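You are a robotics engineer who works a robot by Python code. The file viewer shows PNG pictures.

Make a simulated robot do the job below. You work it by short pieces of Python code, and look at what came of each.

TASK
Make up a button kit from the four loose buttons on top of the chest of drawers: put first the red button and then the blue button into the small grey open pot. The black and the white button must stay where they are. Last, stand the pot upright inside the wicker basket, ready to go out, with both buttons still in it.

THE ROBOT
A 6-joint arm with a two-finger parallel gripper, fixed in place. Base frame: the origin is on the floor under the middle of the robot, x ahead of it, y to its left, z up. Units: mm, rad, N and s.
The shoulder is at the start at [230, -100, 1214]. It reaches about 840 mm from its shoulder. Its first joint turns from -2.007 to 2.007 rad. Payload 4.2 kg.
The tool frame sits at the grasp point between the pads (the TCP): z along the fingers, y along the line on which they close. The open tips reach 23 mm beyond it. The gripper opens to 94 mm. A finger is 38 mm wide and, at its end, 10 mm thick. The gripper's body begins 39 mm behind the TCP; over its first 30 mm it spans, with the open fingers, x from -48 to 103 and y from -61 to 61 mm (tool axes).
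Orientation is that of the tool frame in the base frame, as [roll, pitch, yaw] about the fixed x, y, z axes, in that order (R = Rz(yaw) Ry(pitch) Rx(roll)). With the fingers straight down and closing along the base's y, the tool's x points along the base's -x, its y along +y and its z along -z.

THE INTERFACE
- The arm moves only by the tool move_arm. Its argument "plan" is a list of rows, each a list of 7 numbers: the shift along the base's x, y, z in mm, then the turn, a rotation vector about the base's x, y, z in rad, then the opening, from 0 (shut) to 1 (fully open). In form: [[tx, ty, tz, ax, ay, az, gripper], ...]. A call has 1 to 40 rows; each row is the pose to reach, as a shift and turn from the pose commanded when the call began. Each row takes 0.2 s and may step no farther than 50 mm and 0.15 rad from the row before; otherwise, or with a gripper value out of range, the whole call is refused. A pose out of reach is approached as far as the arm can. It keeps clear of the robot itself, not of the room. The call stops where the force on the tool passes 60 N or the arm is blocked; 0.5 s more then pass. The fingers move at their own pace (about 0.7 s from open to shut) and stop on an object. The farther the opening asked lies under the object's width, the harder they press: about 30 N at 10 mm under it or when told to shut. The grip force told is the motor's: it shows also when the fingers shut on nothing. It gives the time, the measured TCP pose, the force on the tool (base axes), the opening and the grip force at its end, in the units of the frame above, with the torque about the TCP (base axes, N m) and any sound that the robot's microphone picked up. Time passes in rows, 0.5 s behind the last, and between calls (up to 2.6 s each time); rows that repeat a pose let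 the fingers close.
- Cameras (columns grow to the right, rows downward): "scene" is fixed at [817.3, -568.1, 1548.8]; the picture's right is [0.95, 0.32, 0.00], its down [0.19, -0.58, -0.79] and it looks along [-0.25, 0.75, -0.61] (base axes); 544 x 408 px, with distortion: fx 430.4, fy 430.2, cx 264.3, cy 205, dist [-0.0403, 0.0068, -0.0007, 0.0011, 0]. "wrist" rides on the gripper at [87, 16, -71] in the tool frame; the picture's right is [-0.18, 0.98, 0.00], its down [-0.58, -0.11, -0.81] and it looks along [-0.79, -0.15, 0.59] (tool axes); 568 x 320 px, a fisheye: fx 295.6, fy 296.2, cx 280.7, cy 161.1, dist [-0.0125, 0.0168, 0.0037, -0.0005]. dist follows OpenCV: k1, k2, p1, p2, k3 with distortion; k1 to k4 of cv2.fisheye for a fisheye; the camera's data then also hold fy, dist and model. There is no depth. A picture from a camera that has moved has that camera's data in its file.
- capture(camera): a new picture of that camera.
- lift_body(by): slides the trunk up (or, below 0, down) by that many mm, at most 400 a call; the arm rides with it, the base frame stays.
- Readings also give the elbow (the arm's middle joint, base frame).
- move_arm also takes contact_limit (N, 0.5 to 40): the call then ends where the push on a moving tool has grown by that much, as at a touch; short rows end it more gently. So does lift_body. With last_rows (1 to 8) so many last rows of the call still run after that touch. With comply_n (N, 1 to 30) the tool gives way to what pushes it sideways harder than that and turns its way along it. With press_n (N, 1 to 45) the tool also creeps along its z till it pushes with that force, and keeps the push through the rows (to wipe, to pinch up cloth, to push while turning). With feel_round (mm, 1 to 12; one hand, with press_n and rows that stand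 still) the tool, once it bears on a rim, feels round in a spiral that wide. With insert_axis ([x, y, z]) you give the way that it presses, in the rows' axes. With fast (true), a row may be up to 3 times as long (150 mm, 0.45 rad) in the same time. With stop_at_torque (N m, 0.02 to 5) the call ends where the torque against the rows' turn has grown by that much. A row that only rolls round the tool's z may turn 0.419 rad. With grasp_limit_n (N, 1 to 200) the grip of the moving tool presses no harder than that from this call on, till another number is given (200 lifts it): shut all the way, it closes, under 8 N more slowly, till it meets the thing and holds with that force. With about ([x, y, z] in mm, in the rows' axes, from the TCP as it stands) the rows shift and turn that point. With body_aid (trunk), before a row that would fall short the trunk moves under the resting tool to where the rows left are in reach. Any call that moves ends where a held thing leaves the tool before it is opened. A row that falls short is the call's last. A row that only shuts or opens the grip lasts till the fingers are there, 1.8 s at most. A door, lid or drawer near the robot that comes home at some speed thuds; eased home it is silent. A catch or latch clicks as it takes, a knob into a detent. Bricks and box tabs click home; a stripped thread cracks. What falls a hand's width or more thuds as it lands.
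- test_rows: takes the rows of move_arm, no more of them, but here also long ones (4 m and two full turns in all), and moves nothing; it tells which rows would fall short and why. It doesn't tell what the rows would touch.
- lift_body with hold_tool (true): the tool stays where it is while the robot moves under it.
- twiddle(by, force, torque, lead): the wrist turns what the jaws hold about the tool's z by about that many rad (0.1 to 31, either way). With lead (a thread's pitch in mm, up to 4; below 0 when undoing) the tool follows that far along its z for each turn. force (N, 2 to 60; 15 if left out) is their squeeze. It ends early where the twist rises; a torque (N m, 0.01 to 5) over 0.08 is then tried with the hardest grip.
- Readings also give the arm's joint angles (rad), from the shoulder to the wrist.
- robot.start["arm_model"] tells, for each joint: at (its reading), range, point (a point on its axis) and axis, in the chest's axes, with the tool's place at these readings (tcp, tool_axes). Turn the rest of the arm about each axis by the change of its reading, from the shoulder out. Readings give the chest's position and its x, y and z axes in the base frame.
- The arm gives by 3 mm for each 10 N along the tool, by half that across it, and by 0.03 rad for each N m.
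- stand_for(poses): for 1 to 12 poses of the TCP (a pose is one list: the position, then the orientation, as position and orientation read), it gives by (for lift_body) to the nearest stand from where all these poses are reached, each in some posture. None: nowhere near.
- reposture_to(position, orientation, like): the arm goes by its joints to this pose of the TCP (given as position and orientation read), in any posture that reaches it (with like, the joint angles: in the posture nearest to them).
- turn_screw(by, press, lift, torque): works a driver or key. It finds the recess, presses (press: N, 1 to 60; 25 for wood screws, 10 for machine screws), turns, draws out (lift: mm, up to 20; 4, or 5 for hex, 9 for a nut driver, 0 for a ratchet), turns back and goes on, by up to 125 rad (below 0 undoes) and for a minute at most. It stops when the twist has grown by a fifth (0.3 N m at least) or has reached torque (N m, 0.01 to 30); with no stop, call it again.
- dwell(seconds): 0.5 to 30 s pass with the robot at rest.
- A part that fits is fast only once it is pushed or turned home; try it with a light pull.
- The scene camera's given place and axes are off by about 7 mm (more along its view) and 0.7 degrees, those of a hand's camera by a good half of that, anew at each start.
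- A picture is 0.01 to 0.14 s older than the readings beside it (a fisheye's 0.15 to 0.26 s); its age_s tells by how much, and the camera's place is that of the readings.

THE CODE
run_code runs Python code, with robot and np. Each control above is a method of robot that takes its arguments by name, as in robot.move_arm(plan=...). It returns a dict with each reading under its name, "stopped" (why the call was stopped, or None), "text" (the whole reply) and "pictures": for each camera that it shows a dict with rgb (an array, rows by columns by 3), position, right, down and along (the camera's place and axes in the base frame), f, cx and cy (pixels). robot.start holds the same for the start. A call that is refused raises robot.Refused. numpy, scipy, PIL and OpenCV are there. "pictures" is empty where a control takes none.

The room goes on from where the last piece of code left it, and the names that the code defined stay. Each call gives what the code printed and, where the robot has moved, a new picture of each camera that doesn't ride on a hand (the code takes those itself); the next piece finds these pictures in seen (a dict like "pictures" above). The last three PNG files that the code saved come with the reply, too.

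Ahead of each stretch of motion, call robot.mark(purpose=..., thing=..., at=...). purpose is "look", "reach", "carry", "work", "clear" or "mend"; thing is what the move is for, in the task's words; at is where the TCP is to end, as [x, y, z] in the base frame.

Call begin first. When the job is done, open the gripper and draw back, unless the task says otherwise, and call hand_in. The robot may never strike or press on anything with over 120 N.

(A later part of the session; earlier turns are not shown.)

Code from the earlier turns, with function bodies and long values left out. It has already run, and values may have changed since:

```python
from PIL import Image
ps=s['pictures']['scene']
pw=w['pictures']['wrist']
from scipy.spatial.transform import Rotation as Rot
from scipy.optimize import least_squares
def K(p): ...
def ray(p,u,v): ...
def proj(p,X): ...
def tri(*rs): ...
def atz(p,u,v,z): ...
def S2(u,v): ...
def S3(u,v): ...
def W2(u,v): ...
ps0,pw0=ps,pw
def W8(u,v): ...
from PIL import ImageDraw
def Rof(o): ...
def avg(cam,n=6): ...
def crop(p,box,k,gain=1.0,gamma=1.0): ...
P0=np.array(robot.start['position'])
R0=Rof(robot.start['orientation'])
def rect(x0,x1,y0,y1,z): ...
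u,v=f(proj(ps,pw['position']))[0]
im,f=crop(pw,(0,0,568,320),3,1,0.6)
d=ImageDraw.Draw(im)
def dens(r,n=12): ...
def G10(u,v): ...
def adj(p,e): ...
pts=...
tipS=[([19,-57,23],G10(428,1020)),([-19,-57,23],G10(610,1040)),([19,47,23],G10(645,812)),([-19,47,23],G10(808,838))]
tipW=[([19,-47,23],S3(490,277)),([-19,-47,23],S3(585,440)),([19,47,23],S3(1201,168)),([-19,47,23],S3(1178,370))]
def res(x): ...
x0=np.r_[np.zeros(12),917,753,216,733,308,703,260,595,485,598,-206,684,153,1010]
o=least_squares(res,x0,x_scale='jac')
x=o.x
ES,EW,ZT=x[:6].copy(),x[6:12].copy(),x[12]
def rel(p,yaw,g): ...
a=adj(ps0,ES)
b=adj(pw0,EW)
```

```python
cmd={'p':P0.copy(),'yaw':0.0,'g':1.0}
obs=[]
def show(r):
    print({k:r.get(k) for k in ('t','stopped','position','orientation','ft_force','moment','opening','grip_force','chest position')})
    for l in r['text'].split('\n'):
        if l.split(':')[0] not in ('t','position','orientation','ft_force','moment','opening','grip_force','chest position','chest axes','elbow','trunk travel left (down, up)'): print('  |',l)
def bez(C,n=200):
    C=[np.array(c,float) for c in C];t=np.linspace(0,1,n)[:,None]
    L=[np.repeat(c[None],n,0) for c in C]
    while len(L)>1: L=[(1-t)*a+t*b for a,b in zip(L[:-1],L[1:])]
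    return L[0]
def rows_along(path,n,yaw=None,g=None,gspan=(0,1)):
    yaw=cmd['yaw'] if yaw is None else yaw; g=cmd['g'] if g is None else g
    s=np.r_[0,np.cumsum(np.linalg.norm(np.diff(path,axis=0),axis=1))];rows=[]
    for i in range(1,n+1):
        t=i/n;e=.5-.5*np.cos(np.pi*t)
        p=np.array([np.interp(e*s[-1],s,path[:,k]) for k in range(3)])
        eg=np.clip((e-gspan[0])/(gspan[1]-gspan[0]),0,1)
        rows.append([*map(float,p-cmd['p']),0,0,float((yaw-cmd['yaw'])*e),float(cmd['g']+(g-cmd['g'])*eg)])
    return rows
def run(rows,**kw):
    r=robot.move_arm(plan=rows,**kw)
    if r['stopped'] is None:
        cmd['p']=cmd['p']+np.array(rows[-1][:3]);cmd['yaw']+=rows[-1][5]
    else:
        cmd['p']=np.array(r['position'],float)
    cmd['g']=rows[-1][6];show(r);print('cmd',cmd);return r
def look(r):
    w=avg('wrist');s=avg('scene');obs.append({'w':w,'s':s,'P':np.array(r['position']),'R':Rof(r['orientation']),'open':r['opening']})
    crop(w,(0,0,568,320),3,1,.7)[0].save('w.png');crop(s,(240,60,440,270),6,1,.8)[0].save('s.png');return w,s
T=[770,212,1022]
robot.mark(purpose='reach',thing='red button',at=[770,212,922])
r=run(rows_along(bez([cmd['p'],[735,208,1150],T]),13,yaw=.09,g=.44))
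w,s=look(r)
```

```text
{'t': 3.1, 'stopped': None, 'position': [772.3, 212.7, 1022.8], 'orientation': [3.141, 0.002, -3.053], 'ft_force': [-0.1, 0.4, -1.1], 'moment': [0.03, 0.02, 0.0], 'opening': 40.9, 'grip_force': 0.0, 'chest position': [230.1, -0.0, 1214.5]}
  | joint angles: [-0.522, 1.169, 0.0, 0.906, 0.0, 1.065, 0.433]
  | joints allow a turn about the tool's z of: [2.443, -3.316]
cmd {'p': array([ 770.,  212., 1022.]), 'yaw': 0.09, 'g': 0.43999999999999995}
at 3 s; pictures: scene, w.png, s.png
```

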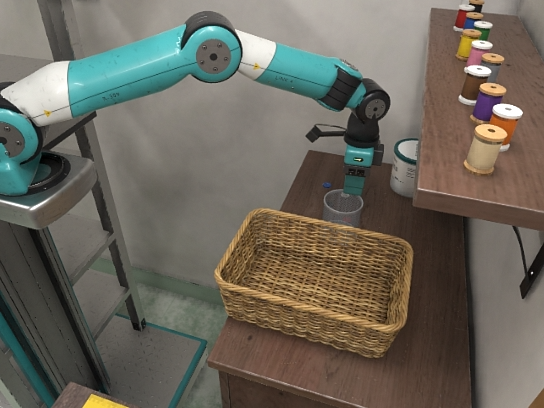

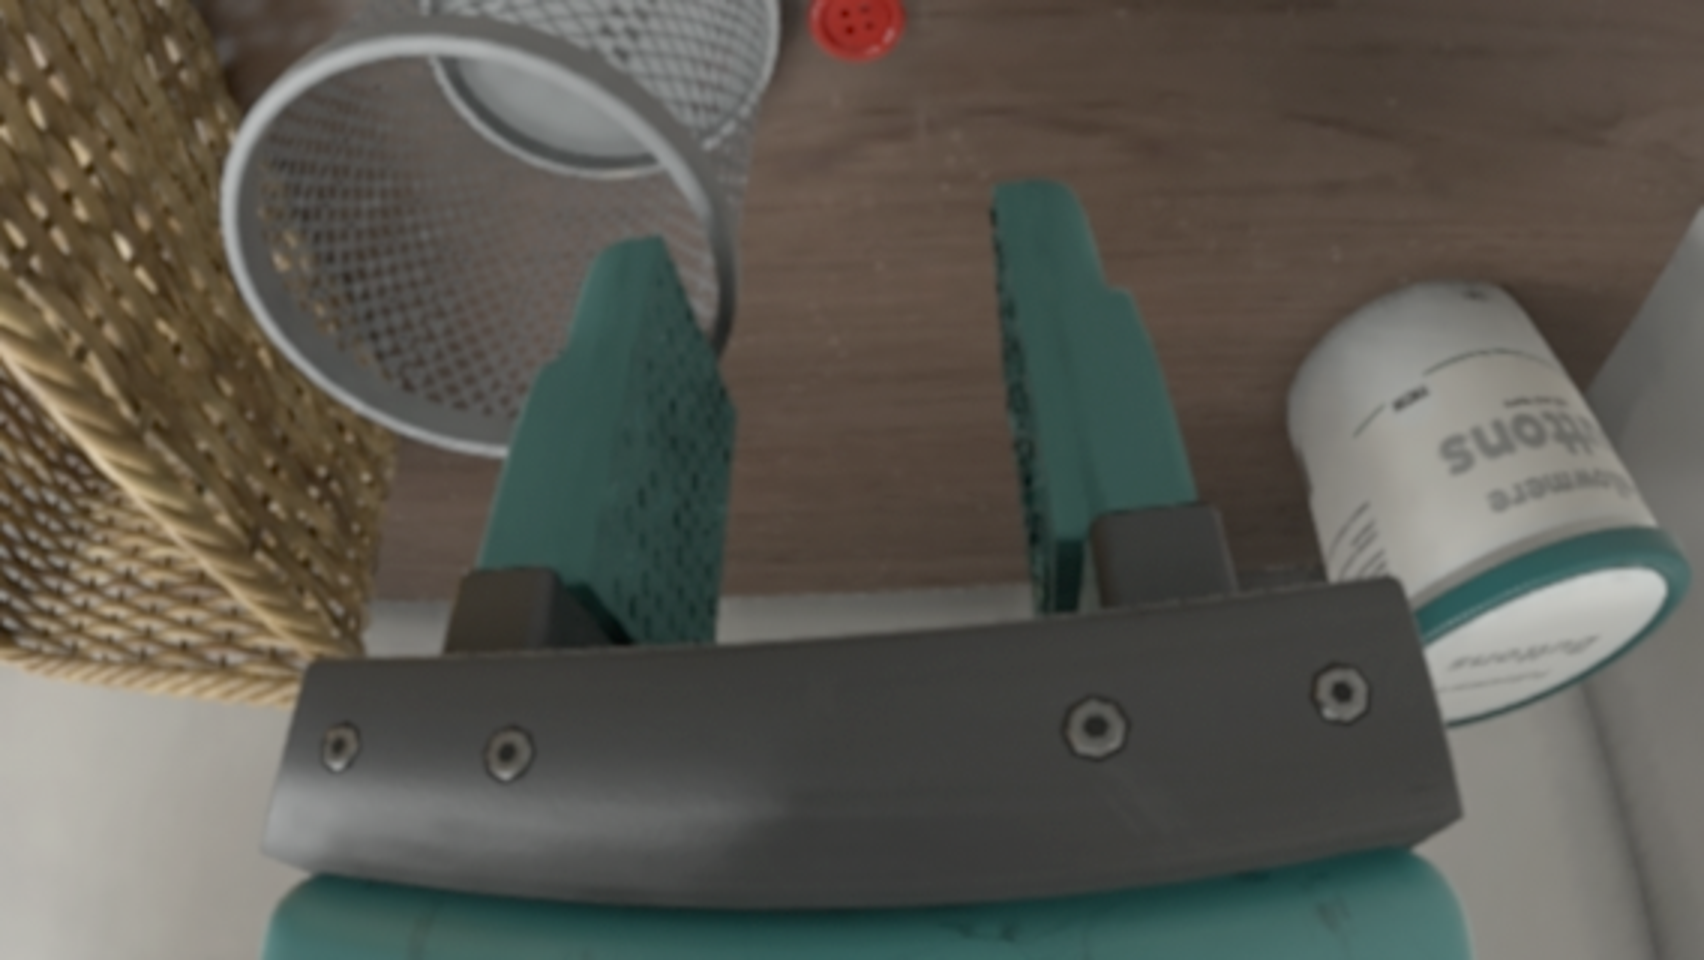

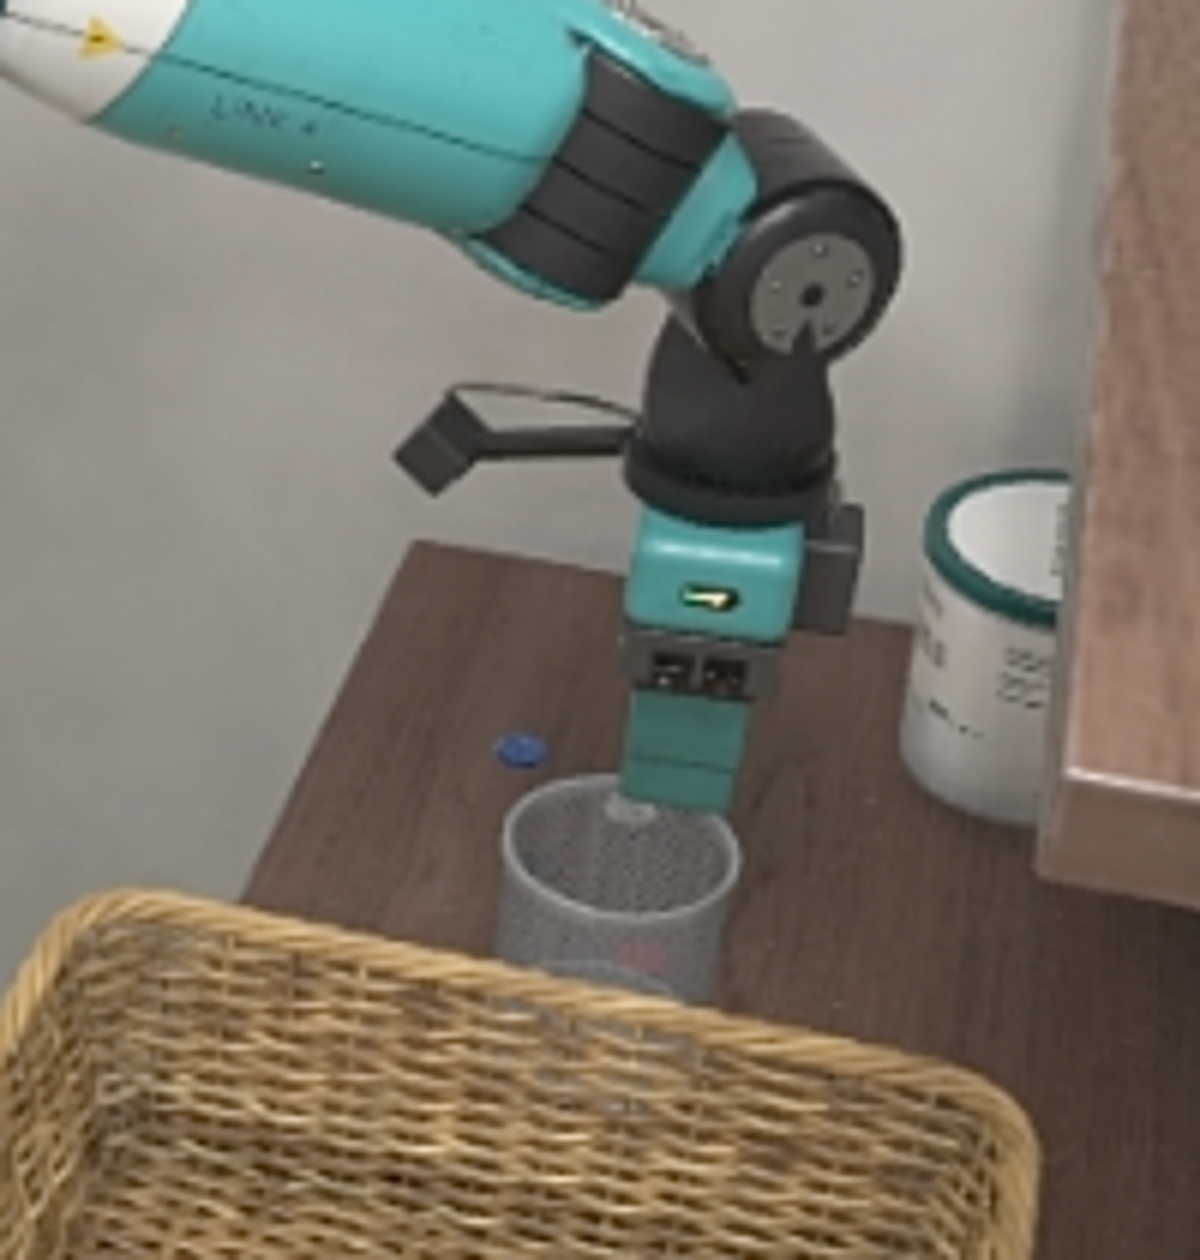

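```python
w2=avg('wrist');s2=avg('scene')
print(np.abs(w2['rgb'].astype(int)-w['rgb']).mean(),np.abs(s2['rgb'].astype(int)-s['rgb']).mean())
print({k:v for k,v in w.items() if k!='rgb'})
a=adj(s,ES);b=adj(w,EW)
def S6(u,v): return (240+(u+.5)/6-.5,60+(v+.5)/6-.5)
print('red',atz(b,*S3(857,18),ZT+3),tri(ray(b,*S3(857,18)),ray(adj(pw0,EW),*W8(731,520))),tri(ray(b,*S3(857,18)),ray(a,*S2(695,718))))
print('pot',atz(a,*S6(622,847),995))
print('blue',atz(a,*S6(522,750),ZT+2),'white',atz(a,*S6(632,809),ZT+2))
crop(w2,(60,0,320,170),6,1,.7)[0].save('w.png');crop(s2,(290,160,400,250),12,1,.8)[0].save('s.png')
```

```text
2.1594685299295775 0.3779075355632449
{'position': array([ 684. ,  220.9, 1094.6]), 'right': array([0.1, 1. , 0. ]), 'down': array([ 0.6, -0.1,  0.8]), 'along': array([ 0.8, -0.1, -0.6]), 'f': 295.6, 'cx': 280.7, 'cy': 161.1, 'fy': 296.2, 'dist': array([-0.,  0.,  0., -0.]), 'model': 'fisheye', 'age_s': 0.218}
red [770.5 214.6 901.1] (array([775.3, 213.6, 890.2]), [0.7, 0.7]) (array([767.2, 213.6, 901.8]), [2.9, 2.9])
pot [756.4 155.6 995. ]
blue [693.2 334.7 900.1] white [745.  307.6 900.1]
at 3 s; pictures: w.png, s.png
```

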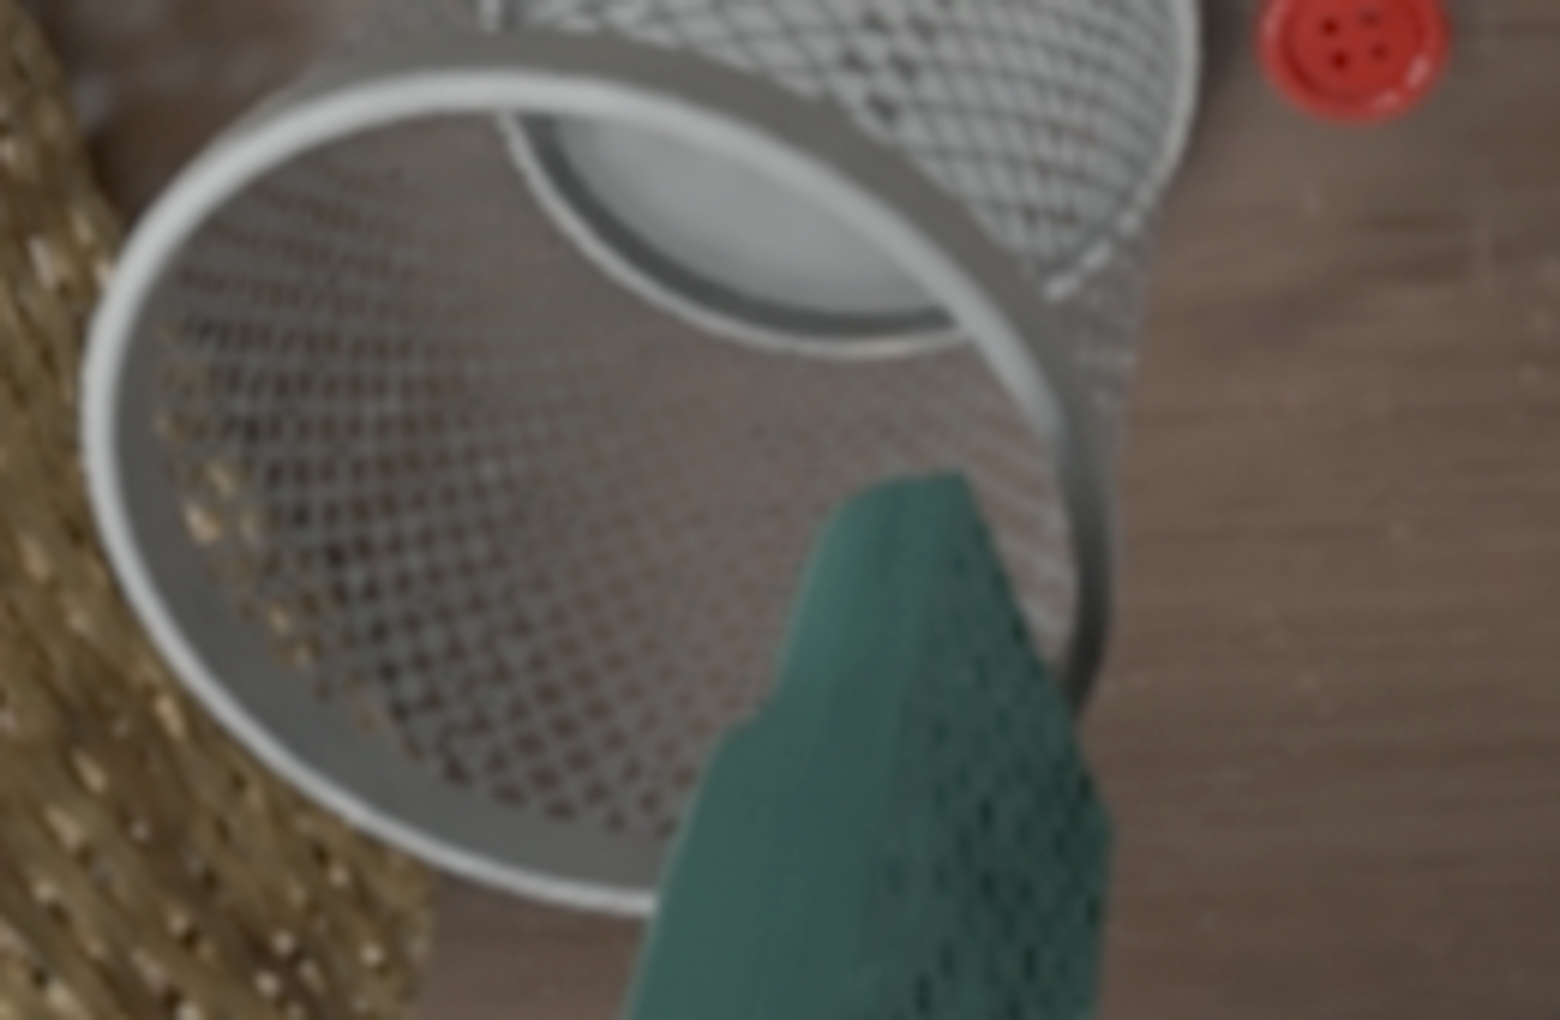

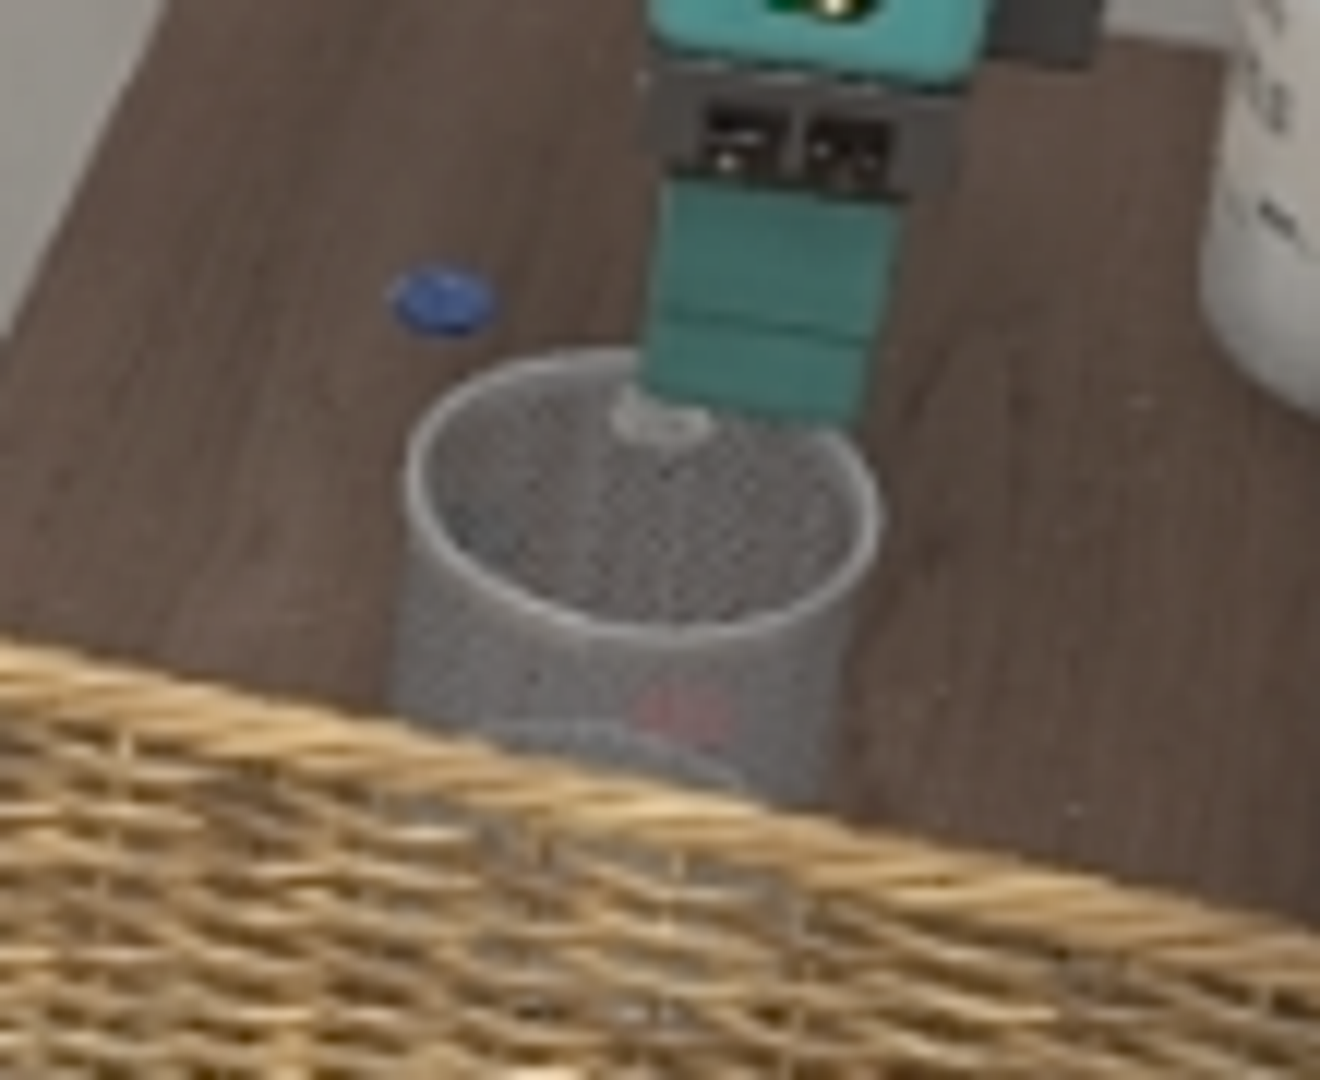

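```python
def W6(u,v): return (60+(u+.5)/6-.5,(v+.5)/6-.5)
def S12(u,v): return (290+(u+.5)/12-.5,160+(v+.5)/12-.5)
w1,s1=w2,s2;P1=np.array(r['position']);R1=Rof(r['orientation'])
rimW1=[W6(*q) for q in [(100,420),(125,290),(200,185),(330,113),(500,88),(650,108),(800,172),(940,275),(1040,410),(1090,570),(1085,670),(640,900),(500,875),(350,805),(220,695),(130,560)]]
baseW1=[W6(*q) for q in [(492,15),(520,145),(600,255),(720,325),(860,350),(950,338),(1100,250),(1160,170),(1188,50)]]
rimS1=[S12(*q) for q in [(415,480),(450,405),(540,360),(620,352),(850,465),(872,520),(830,590),(740,628),(650,633),(540,605),(450,548)]]
rimS0=[S2(*q) for q in [(283,535),(320,478),(425,452),(540,485),(586,550),(545,610),(440,631),(330,598)]]
rimW0=[W8(*q) for q in [(182,655),(250,550),(402,507),(560,555),(624,655),(560,758),(402,800),(245,757)]]
baseW0=[W8(*q) for q in [(207,320),(265,222),(402,183),(540,225),(596,320),(402,480),(520,440),(290,450)]]
tipW1=[([19,-1,23],S3(662,236)),([-19,-1,23],S3(736,408)),([19,1,23],S3(997,186))]
tipS1=[([19,-30.5,23],S12(640,392)),([-19,-30.5,23],S12(855,428))]
def circ(p,uvs,c,z,R):
    out=[]
    for uv in uvs:
        X=atz(p,*uv,z);out.append((np.hypot(*(X[:2]-c))-R)/np.linalg.norm(X-p['position'])*p['f'])
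    return np.array(out)
def sh(p,d):
    q=dict(p);q['position']=p['position']+d[:3];Rr=Rot.from_rotvec(d[3:]).as_matrix()
    for k in('right','down','along'): q[k]=Rr@p[k]
    return q
def res1(x):
    es,ew,z=x[:6],x[6:12],x[12];a=adj(ps0,es);d0,d1=x[34:40],x[40:46];b=sh(adj(pw0,ew),d0);c=sh(adj(w1,ew),d1);r=[]
    c0=x[23:25];zr=x[25];c1=x[26:28];Rr,Rb,hb,pad,tz,hw=x[28:34]
    for i,(n,s_,w_,h) in enumerate(pts):
        X=[x[13+2*i],x[14+2*i],z+h];sg=1.5 if n=='corner2' else .5
        r+=list((proj(a,X)[0]-s_)/sg)+list((proj(b,X)[0]-w_)/sg)
    r+=list((proj(c,[x[13],x[14],z+3])[0]-W6(1355,39))/.5)
    r+=list(circ(a,rimS0,c0,zr,Rr)/.7)+list(circ(b,rimW0,c0,zr,Rr)/.6)+list(circ(b,baseW0,c0,z+hb,Rb)/.8)
    r+=list(circ(a,rimS1,c1,zr,Rr)/.7)+list(circ(c,rimW1,c1,zr,Rr)/.8)+list(circ(c,baseW1,c1,z+hb,Rb)/.8)
    for T,uv in tipS: r+=list((proj(a,R0@T+P0+d0[:3])[0]-uv)/1.0)
    for T,uv in tipS1: r+=list((proj(a,R1@T+P1+d1[:3])[0]-uv)/.8)
    for T,uv in tipW: r+=list((proj(adj(pw0,ew),R0@[np.sign(T[0])*hw,np.sign(T[1])*(47+pad),tz]+P0)[0]-uv)/1.5)
    for T,uv in tipW1: r+=list((proj(adj(w1,ew),R1@[np.sign(T[0])*hw,np.sign(T[1])*(20.5+pad),tz]+P1)[0]-uv)/1.5)
    r+=list(es/[5,5,9,.01,.01,.01])+list(ew/[3,3,5,.006,.006,.006])+list(d0/[.8,.8,.8,.002,.002,.002])+list(d1/[.8,.8,.8,.002,.002,.002])+[(hb-4)/3,pad/1.5,(tz-23)/.7,(hw-19)/.7]
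    return np.array(r)
x1=np.r_[x,756,155,40,39,4,0,23,19,np.zeros(12)]
o=least_squares(res1,x1,x_scale='jac');x1=o.x;sd=np.sqrt(np.diag(np.linalg.inv(o.jac.T@o.jac)))
np.set_printoptions(precision=3,suppress=True)
print('es',x1[:6],'ew',x1[6:12],'\nz',x1[12],sd[12],'pts',x1[13:23],'\npot0',x1[23:26],'pot1',x1[26:28],sd[25:28],x1[28:34],x1[34:],o.cost,len(o.fun))
print(o.fun)
```

```text
es [ 4.11   5.67  -3.291 -0.015  0.006 -0.002] ew [-0.186 -0.144  4.391  0.001 -0.003 -0.005] 
z 898.0769357991361 1.6238904304949953 pts [ 769.693  214.203  749.957  309.323  719.016  258.657  608.927  496.197
  610.632 -219.216] 
pot0 [699.301 148.336 996.826] pot1 [760.443 156.197] [1.101 1.086 0.862] [39.576 40.568  9.327  1.343 22.996 18.547] [ 0.387  0.354  0.643 -0.001 -0.002  0.001 -0.522 -0.284 -0.544 -0.
  0.002 -0.   ] 26.22139871098059 136
[ 0.176  0.459  0.822 -0.983  0.383  0.408  0.086 -0.44  -0.307 -0.5
 -0.129  0.373 -0.888 -0.526 -0.057  0.616 -0.004 -1.008 -1.038  1.23
 -0.252  0.209  0.148 -0.437 -0.453 -0.385  0.231  0.207 -0.265 -0.484
  0.324 -0.025 -0.225 -1.41  -0.031  0.414 -0.32  -0.103 -1.06  -0.027
 -0.106  0.437  0.328 -0.328 -1.373 -1.563  0.133 -0.068  0.453  0.671
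 -1.005 -0.155 -0.173  0.049  0.189 -0.305 -0.069 -0.16   0.423  0.927
  0.361  0.086  0.382 -0.313 -0.197 -0.673 -0.078  1.055 -0.471  0.702
  0.042 -0.898 -0.282 -0.687 -0.197  0.753  0.7    0.9    0.745 -0.425
 -0.028 -0.041 -0.008 -0.323 -0.231  0.379 -0.192  0.506  0.17   0.172
  0.204  0.305  0.309 -0.341 -0.026 -1.274  0.633 -1.078  0.192  0.071
  0.08  -0.728 -0.272  0.388 -0.09   2.094 -0.424  0.505  0.822  1.134
 -0.366 -1.539  0.646 -0.205 -0.062 -0.048  0.878  0.153 -0.481 -0.866
  0.484  0.442  0.804 -0.339 -0.979  0.259 -0.652 -0.355 -0.68  -0.15
  1.128 -0.193  1.776  0.896 -0.005 -0.647]
at 3 s; pictures: none, as the robot has not moved
```

```python
ES,EW,ZT=x1[:6].copy(),x1[6:12].copy(),x1[12]
cmd['p']=cmd['p']+[1.0,.8,.8]
robot.mark(purpose='mend',thing='small grey open pot',at=[760,156,985])
r=run(rows_along(bez([cmd['p'],cmd['p']+[0,-3,28],[760.4,158,1052],[760.4,156.2,1030]]),6,g=1.0,gspan=(.1,.8)))
w,s=look(r)
def ring(c,z,R,n=73):
    t=np.linspace(0,2*np.pi,n);return np.stack([c[0]+R*np.cos(t),c[1]+R*np.sin(t),np.full(n,z)],1)
im,f=crop(w,(0,0,568,320),3,1,.7);d=ImageDraw.Draw(im)
d.line(f(proj(adj(w,EW),ring([760.4,156.2],996.8,39.6))),fill='red');im.save('w.png')
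```

```text
{'t': 4.7, 'stopped': None, 'position': [759.5, 156.1, 1028.8], 'orientation': [3.139, 0.0, -3.053], 'ft_force': [0.8, -0.1, -0.3], 'moment': [-0.01, 0.0, 0.01], 'opening': 93.7, 'grip_force': 0.1, 'chest position': [230.1, -0.0, 1214.5]}
  | joint angles: [-0.45, 1.03, 0.0, 1.185, -0.003, 0.929, 0.363]
  | joints allow a turn about the tool's z of: [2.618, -3.316]
cmd {'p': array([ 760.4,  156.2, 1030. ]), 'yaw': 0.09, 'g': 1.0}
at 5 s; pictures: scene, s.png, w.png
```

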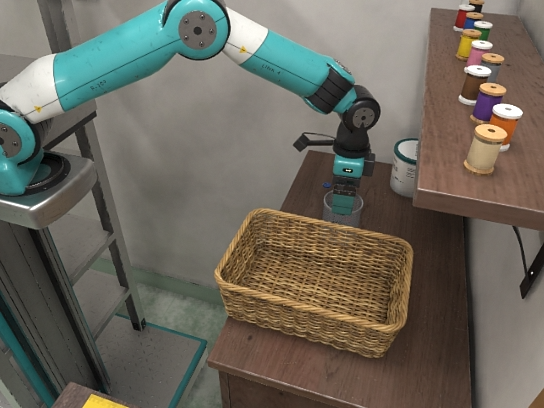

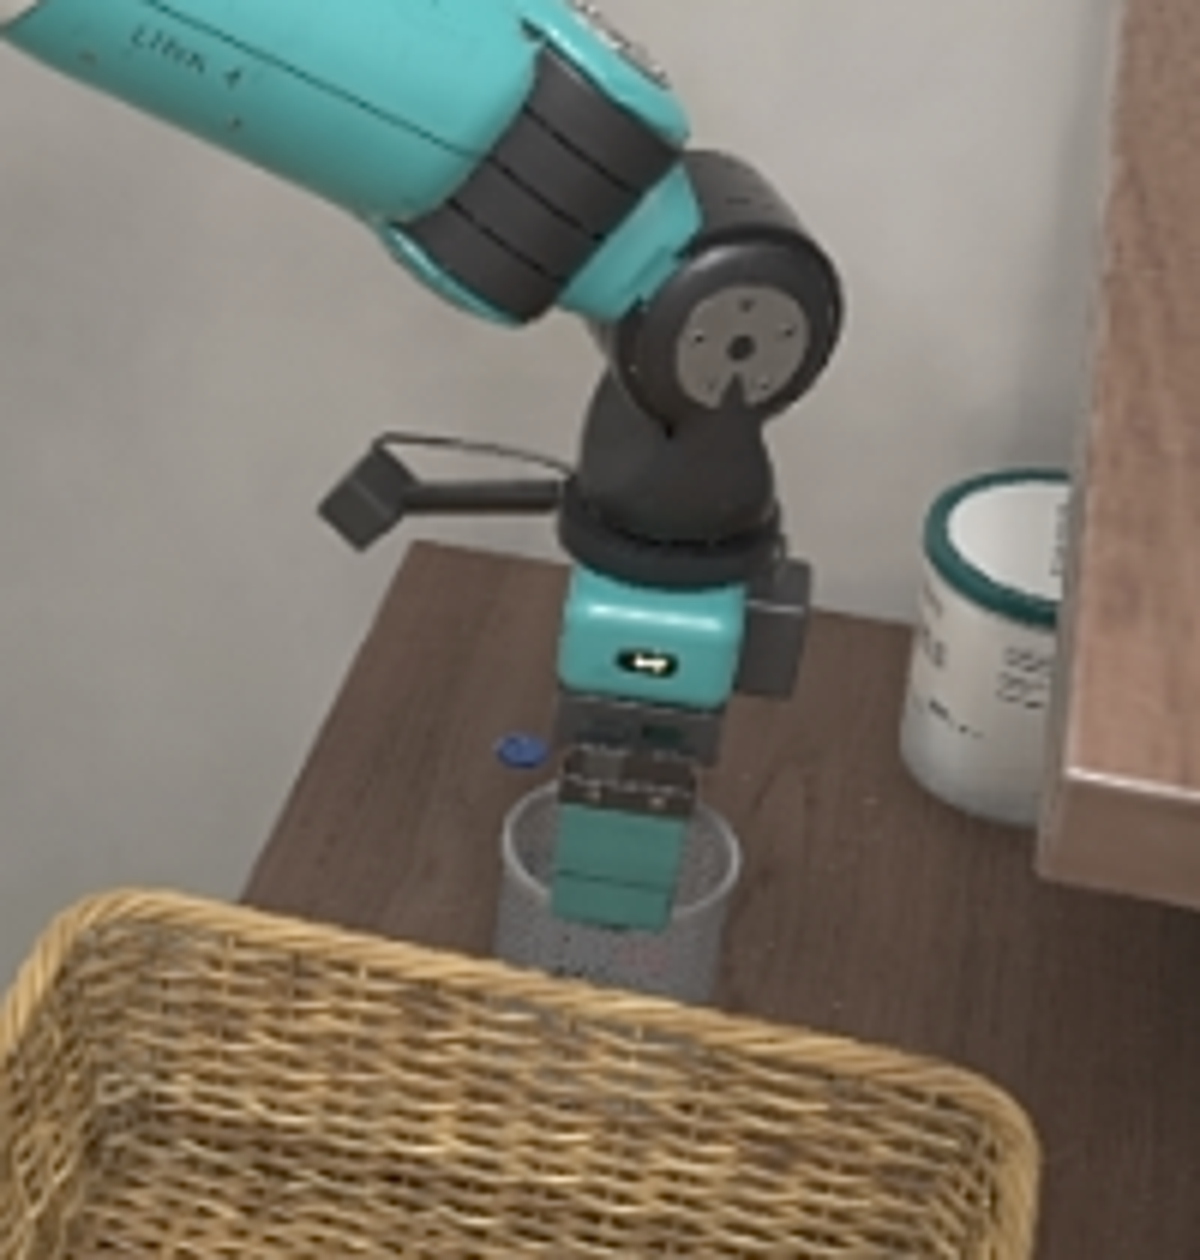

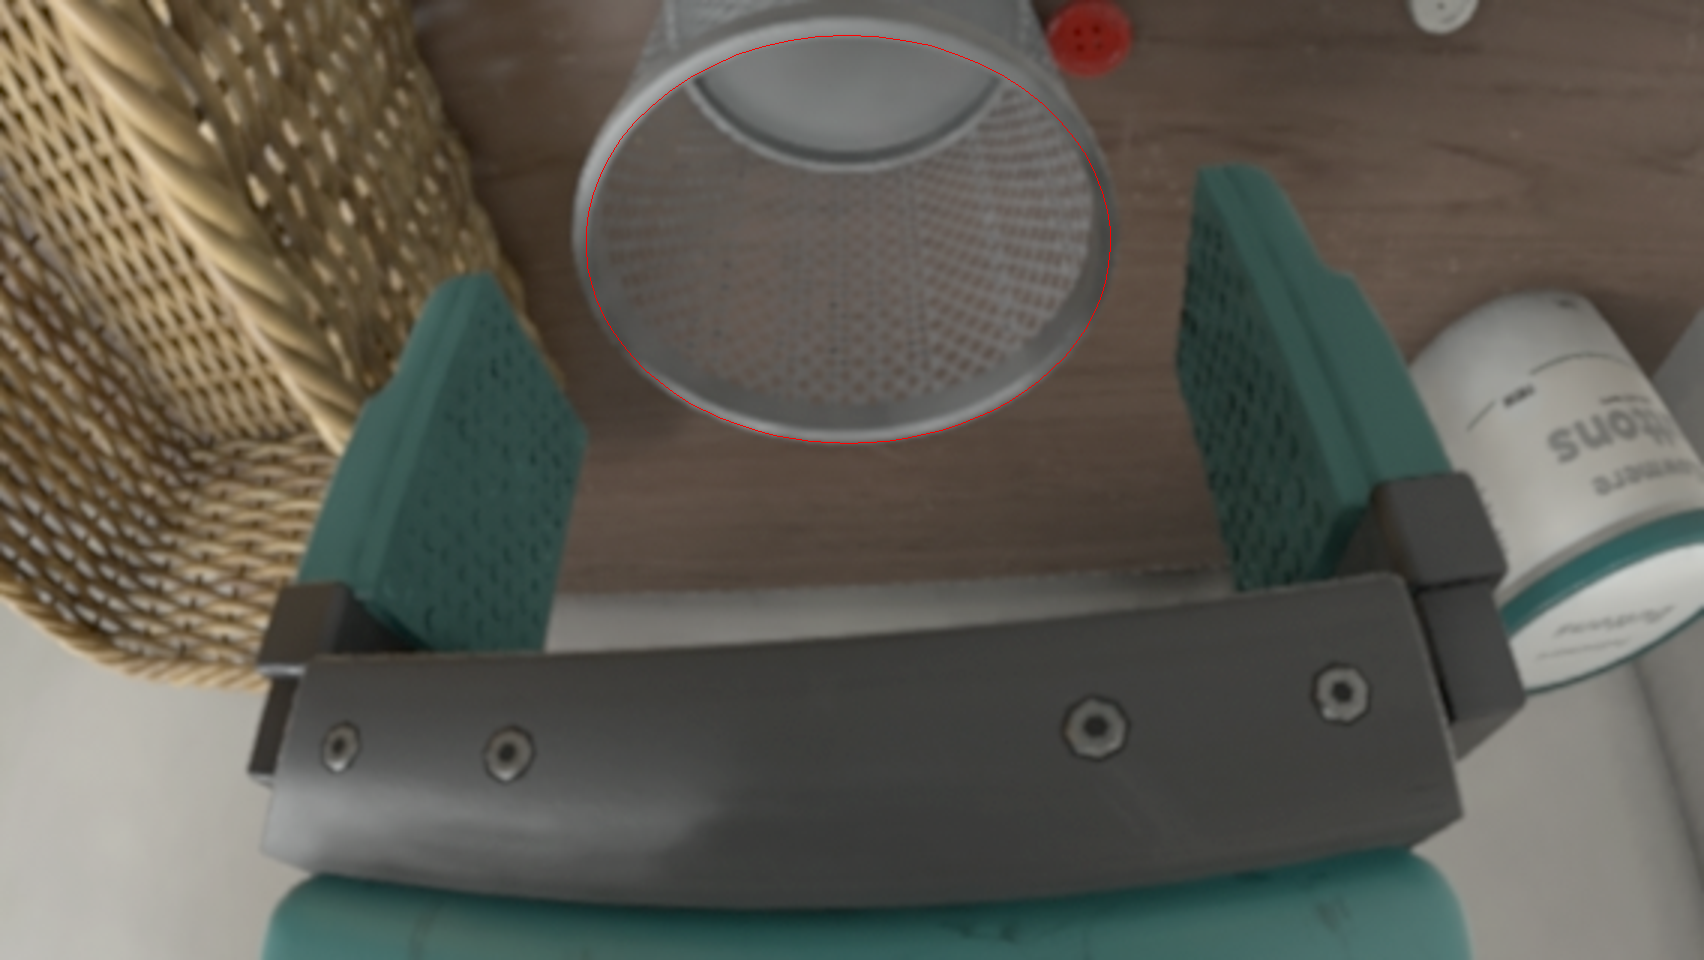

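```python
rows=rows_along(bez([cmd['p'],[760,155.6,985]]),5)
r=run(rows)
if r['stopped'] is None and abs(r['ft_force'][2])<4:
    r=run([[0,0,0,0,0,0,0.0]],grasp_limit_n=12)
w,s=look(r)
```

```text
{'t': 6.1, 'stopped': None, 'position': [759.9, 155.6, 983.9], 'orientation': [3.139, 0.0, -3.053], 'ft_force': [0.5, -0.3, 0.4], 'moment': [0.03, -0.01, -0.03], 'opening': 93.7, 'grip_force': 0.1, 'chest position': [230.1, -0.0, 1214.5]}
  | joint angles: [-0.45, 1.11, 0.0, 1.173, -0.002, 0.859, 0.363]
  | joints allow a turn about the tool's z of: [2.618, -3.316]
cmd {'p': array([760. , 155.6, 985. ]), 'yaw': 0.09, 'g': 1.0}
{'t': 7.3, 'stopped': None, 'position': [759.5, 156.1, 983.9], 'orientation': [3.139, 0.0, -3.053], 'ft_force': [-0.3, 0.7, 0.6], 'moment': [0.01, -0.01, 0.04], 'opening': 79.4, 'grip_force': 12.1, 'chest position': [230.2, -0.0, 1214.5]}
  | mean force: [-0.23, 0.07, -0.22]
  | joint angles: [-0.45, 1.112, 0.0, 1.171, -0.002, 0.859, 0.361]
  | joints allow a turn about the tool's z of: [2.618, -3.316]
cmd {'p': array([760. , 155.6, 985. ]), 'yaw': 0.09, 'g': 0.0}
at 7 s; pictures: scene, w.png, s.png
```

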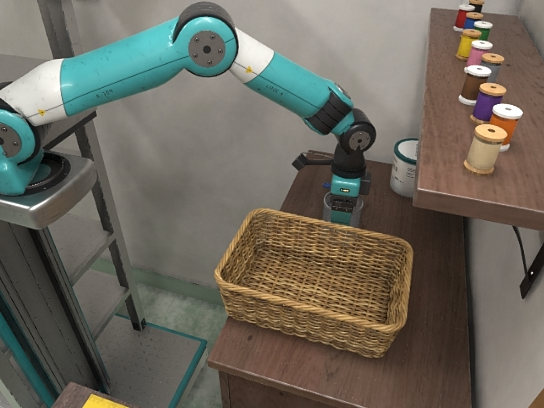

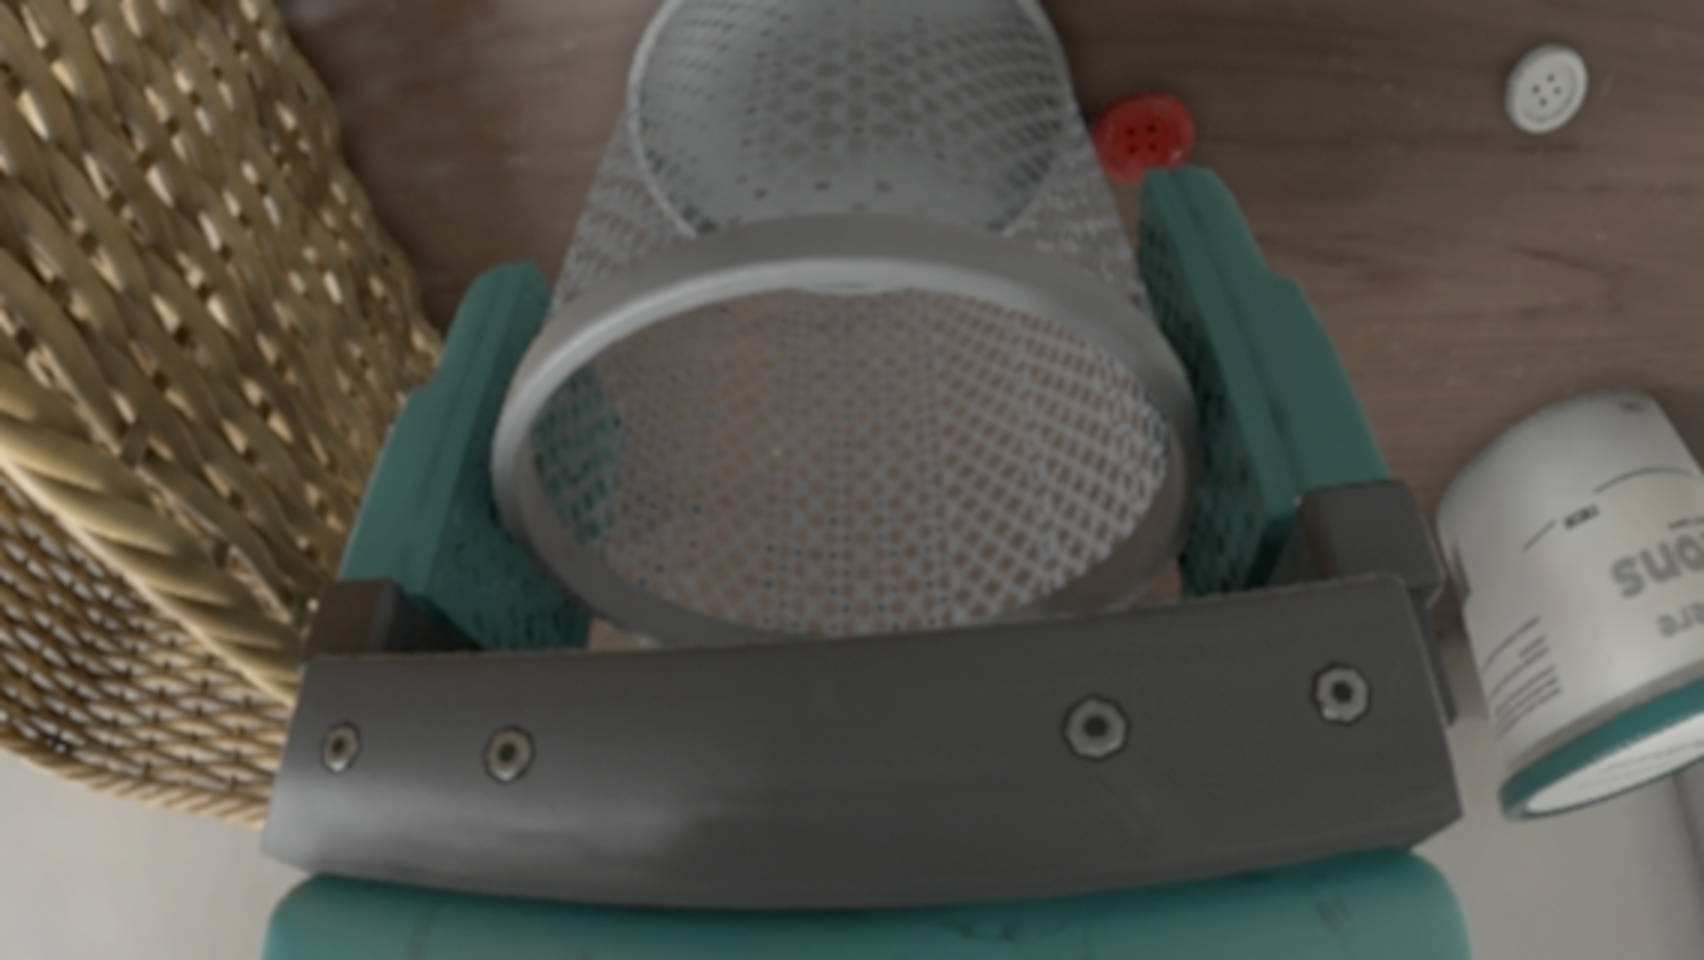

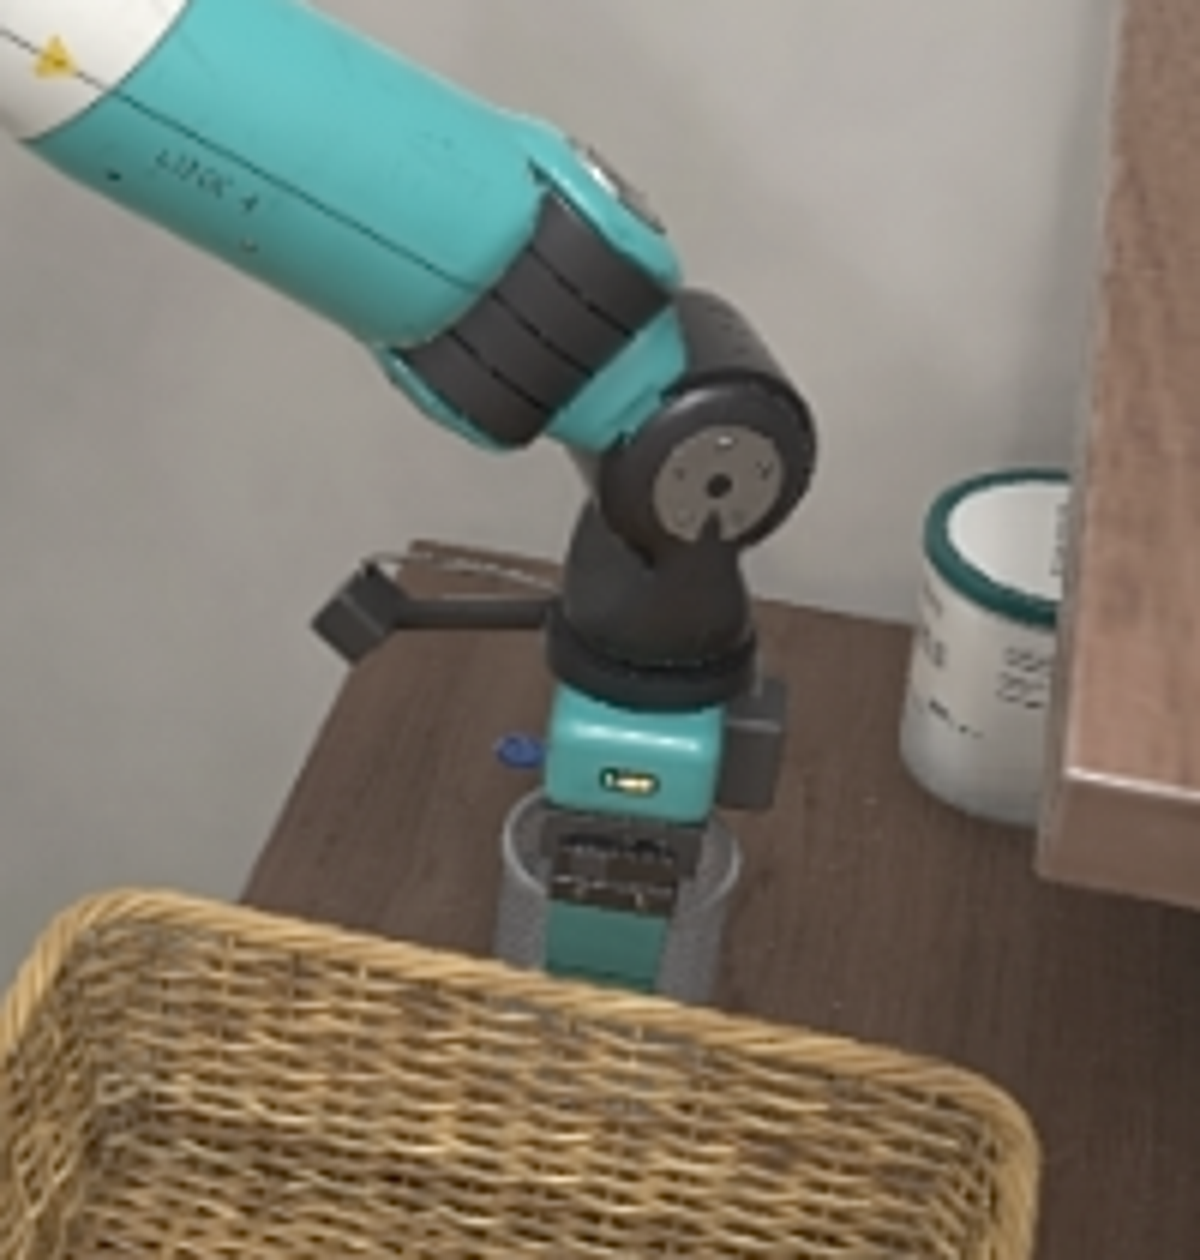

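```python
POT=np.array([692.,146.])
robot.mark(purpose='mend',thing='small grey open pot',at=[692,146,985])
r=run(rows_along(bez([cmd['p'],cmd['p']+[-2,0,22],[694,146,1007],[692,146,984.7]]),8))
w,s=look(r)
```

```text
{'t': 9.4, 'stopped': None, 'position': [690.7, 146.3, 984.2], 'orientation': [3.139, 0.0, -3.053], 'ft_force': [0.3, -0.5, -1.8], 'moment': [0.01, -0.02, 0.03], 'opening': 79.3, 'grip_force': 12.6, 'chest position': [230.2, -0.0, 1214.5]}
  | joint angles: [-0.489, 0.953, 0.0, 1.541, -0.002, 0.648, 0.4]
  | joints allow a turn about the tool's z of: [2.618, -3.316]
cmd {'p': array([692. , 146. , 984.7]), 'yaw': 0.09, 'g': 0.0}
at 9 s; pictures: scene, w.png, s.png
```

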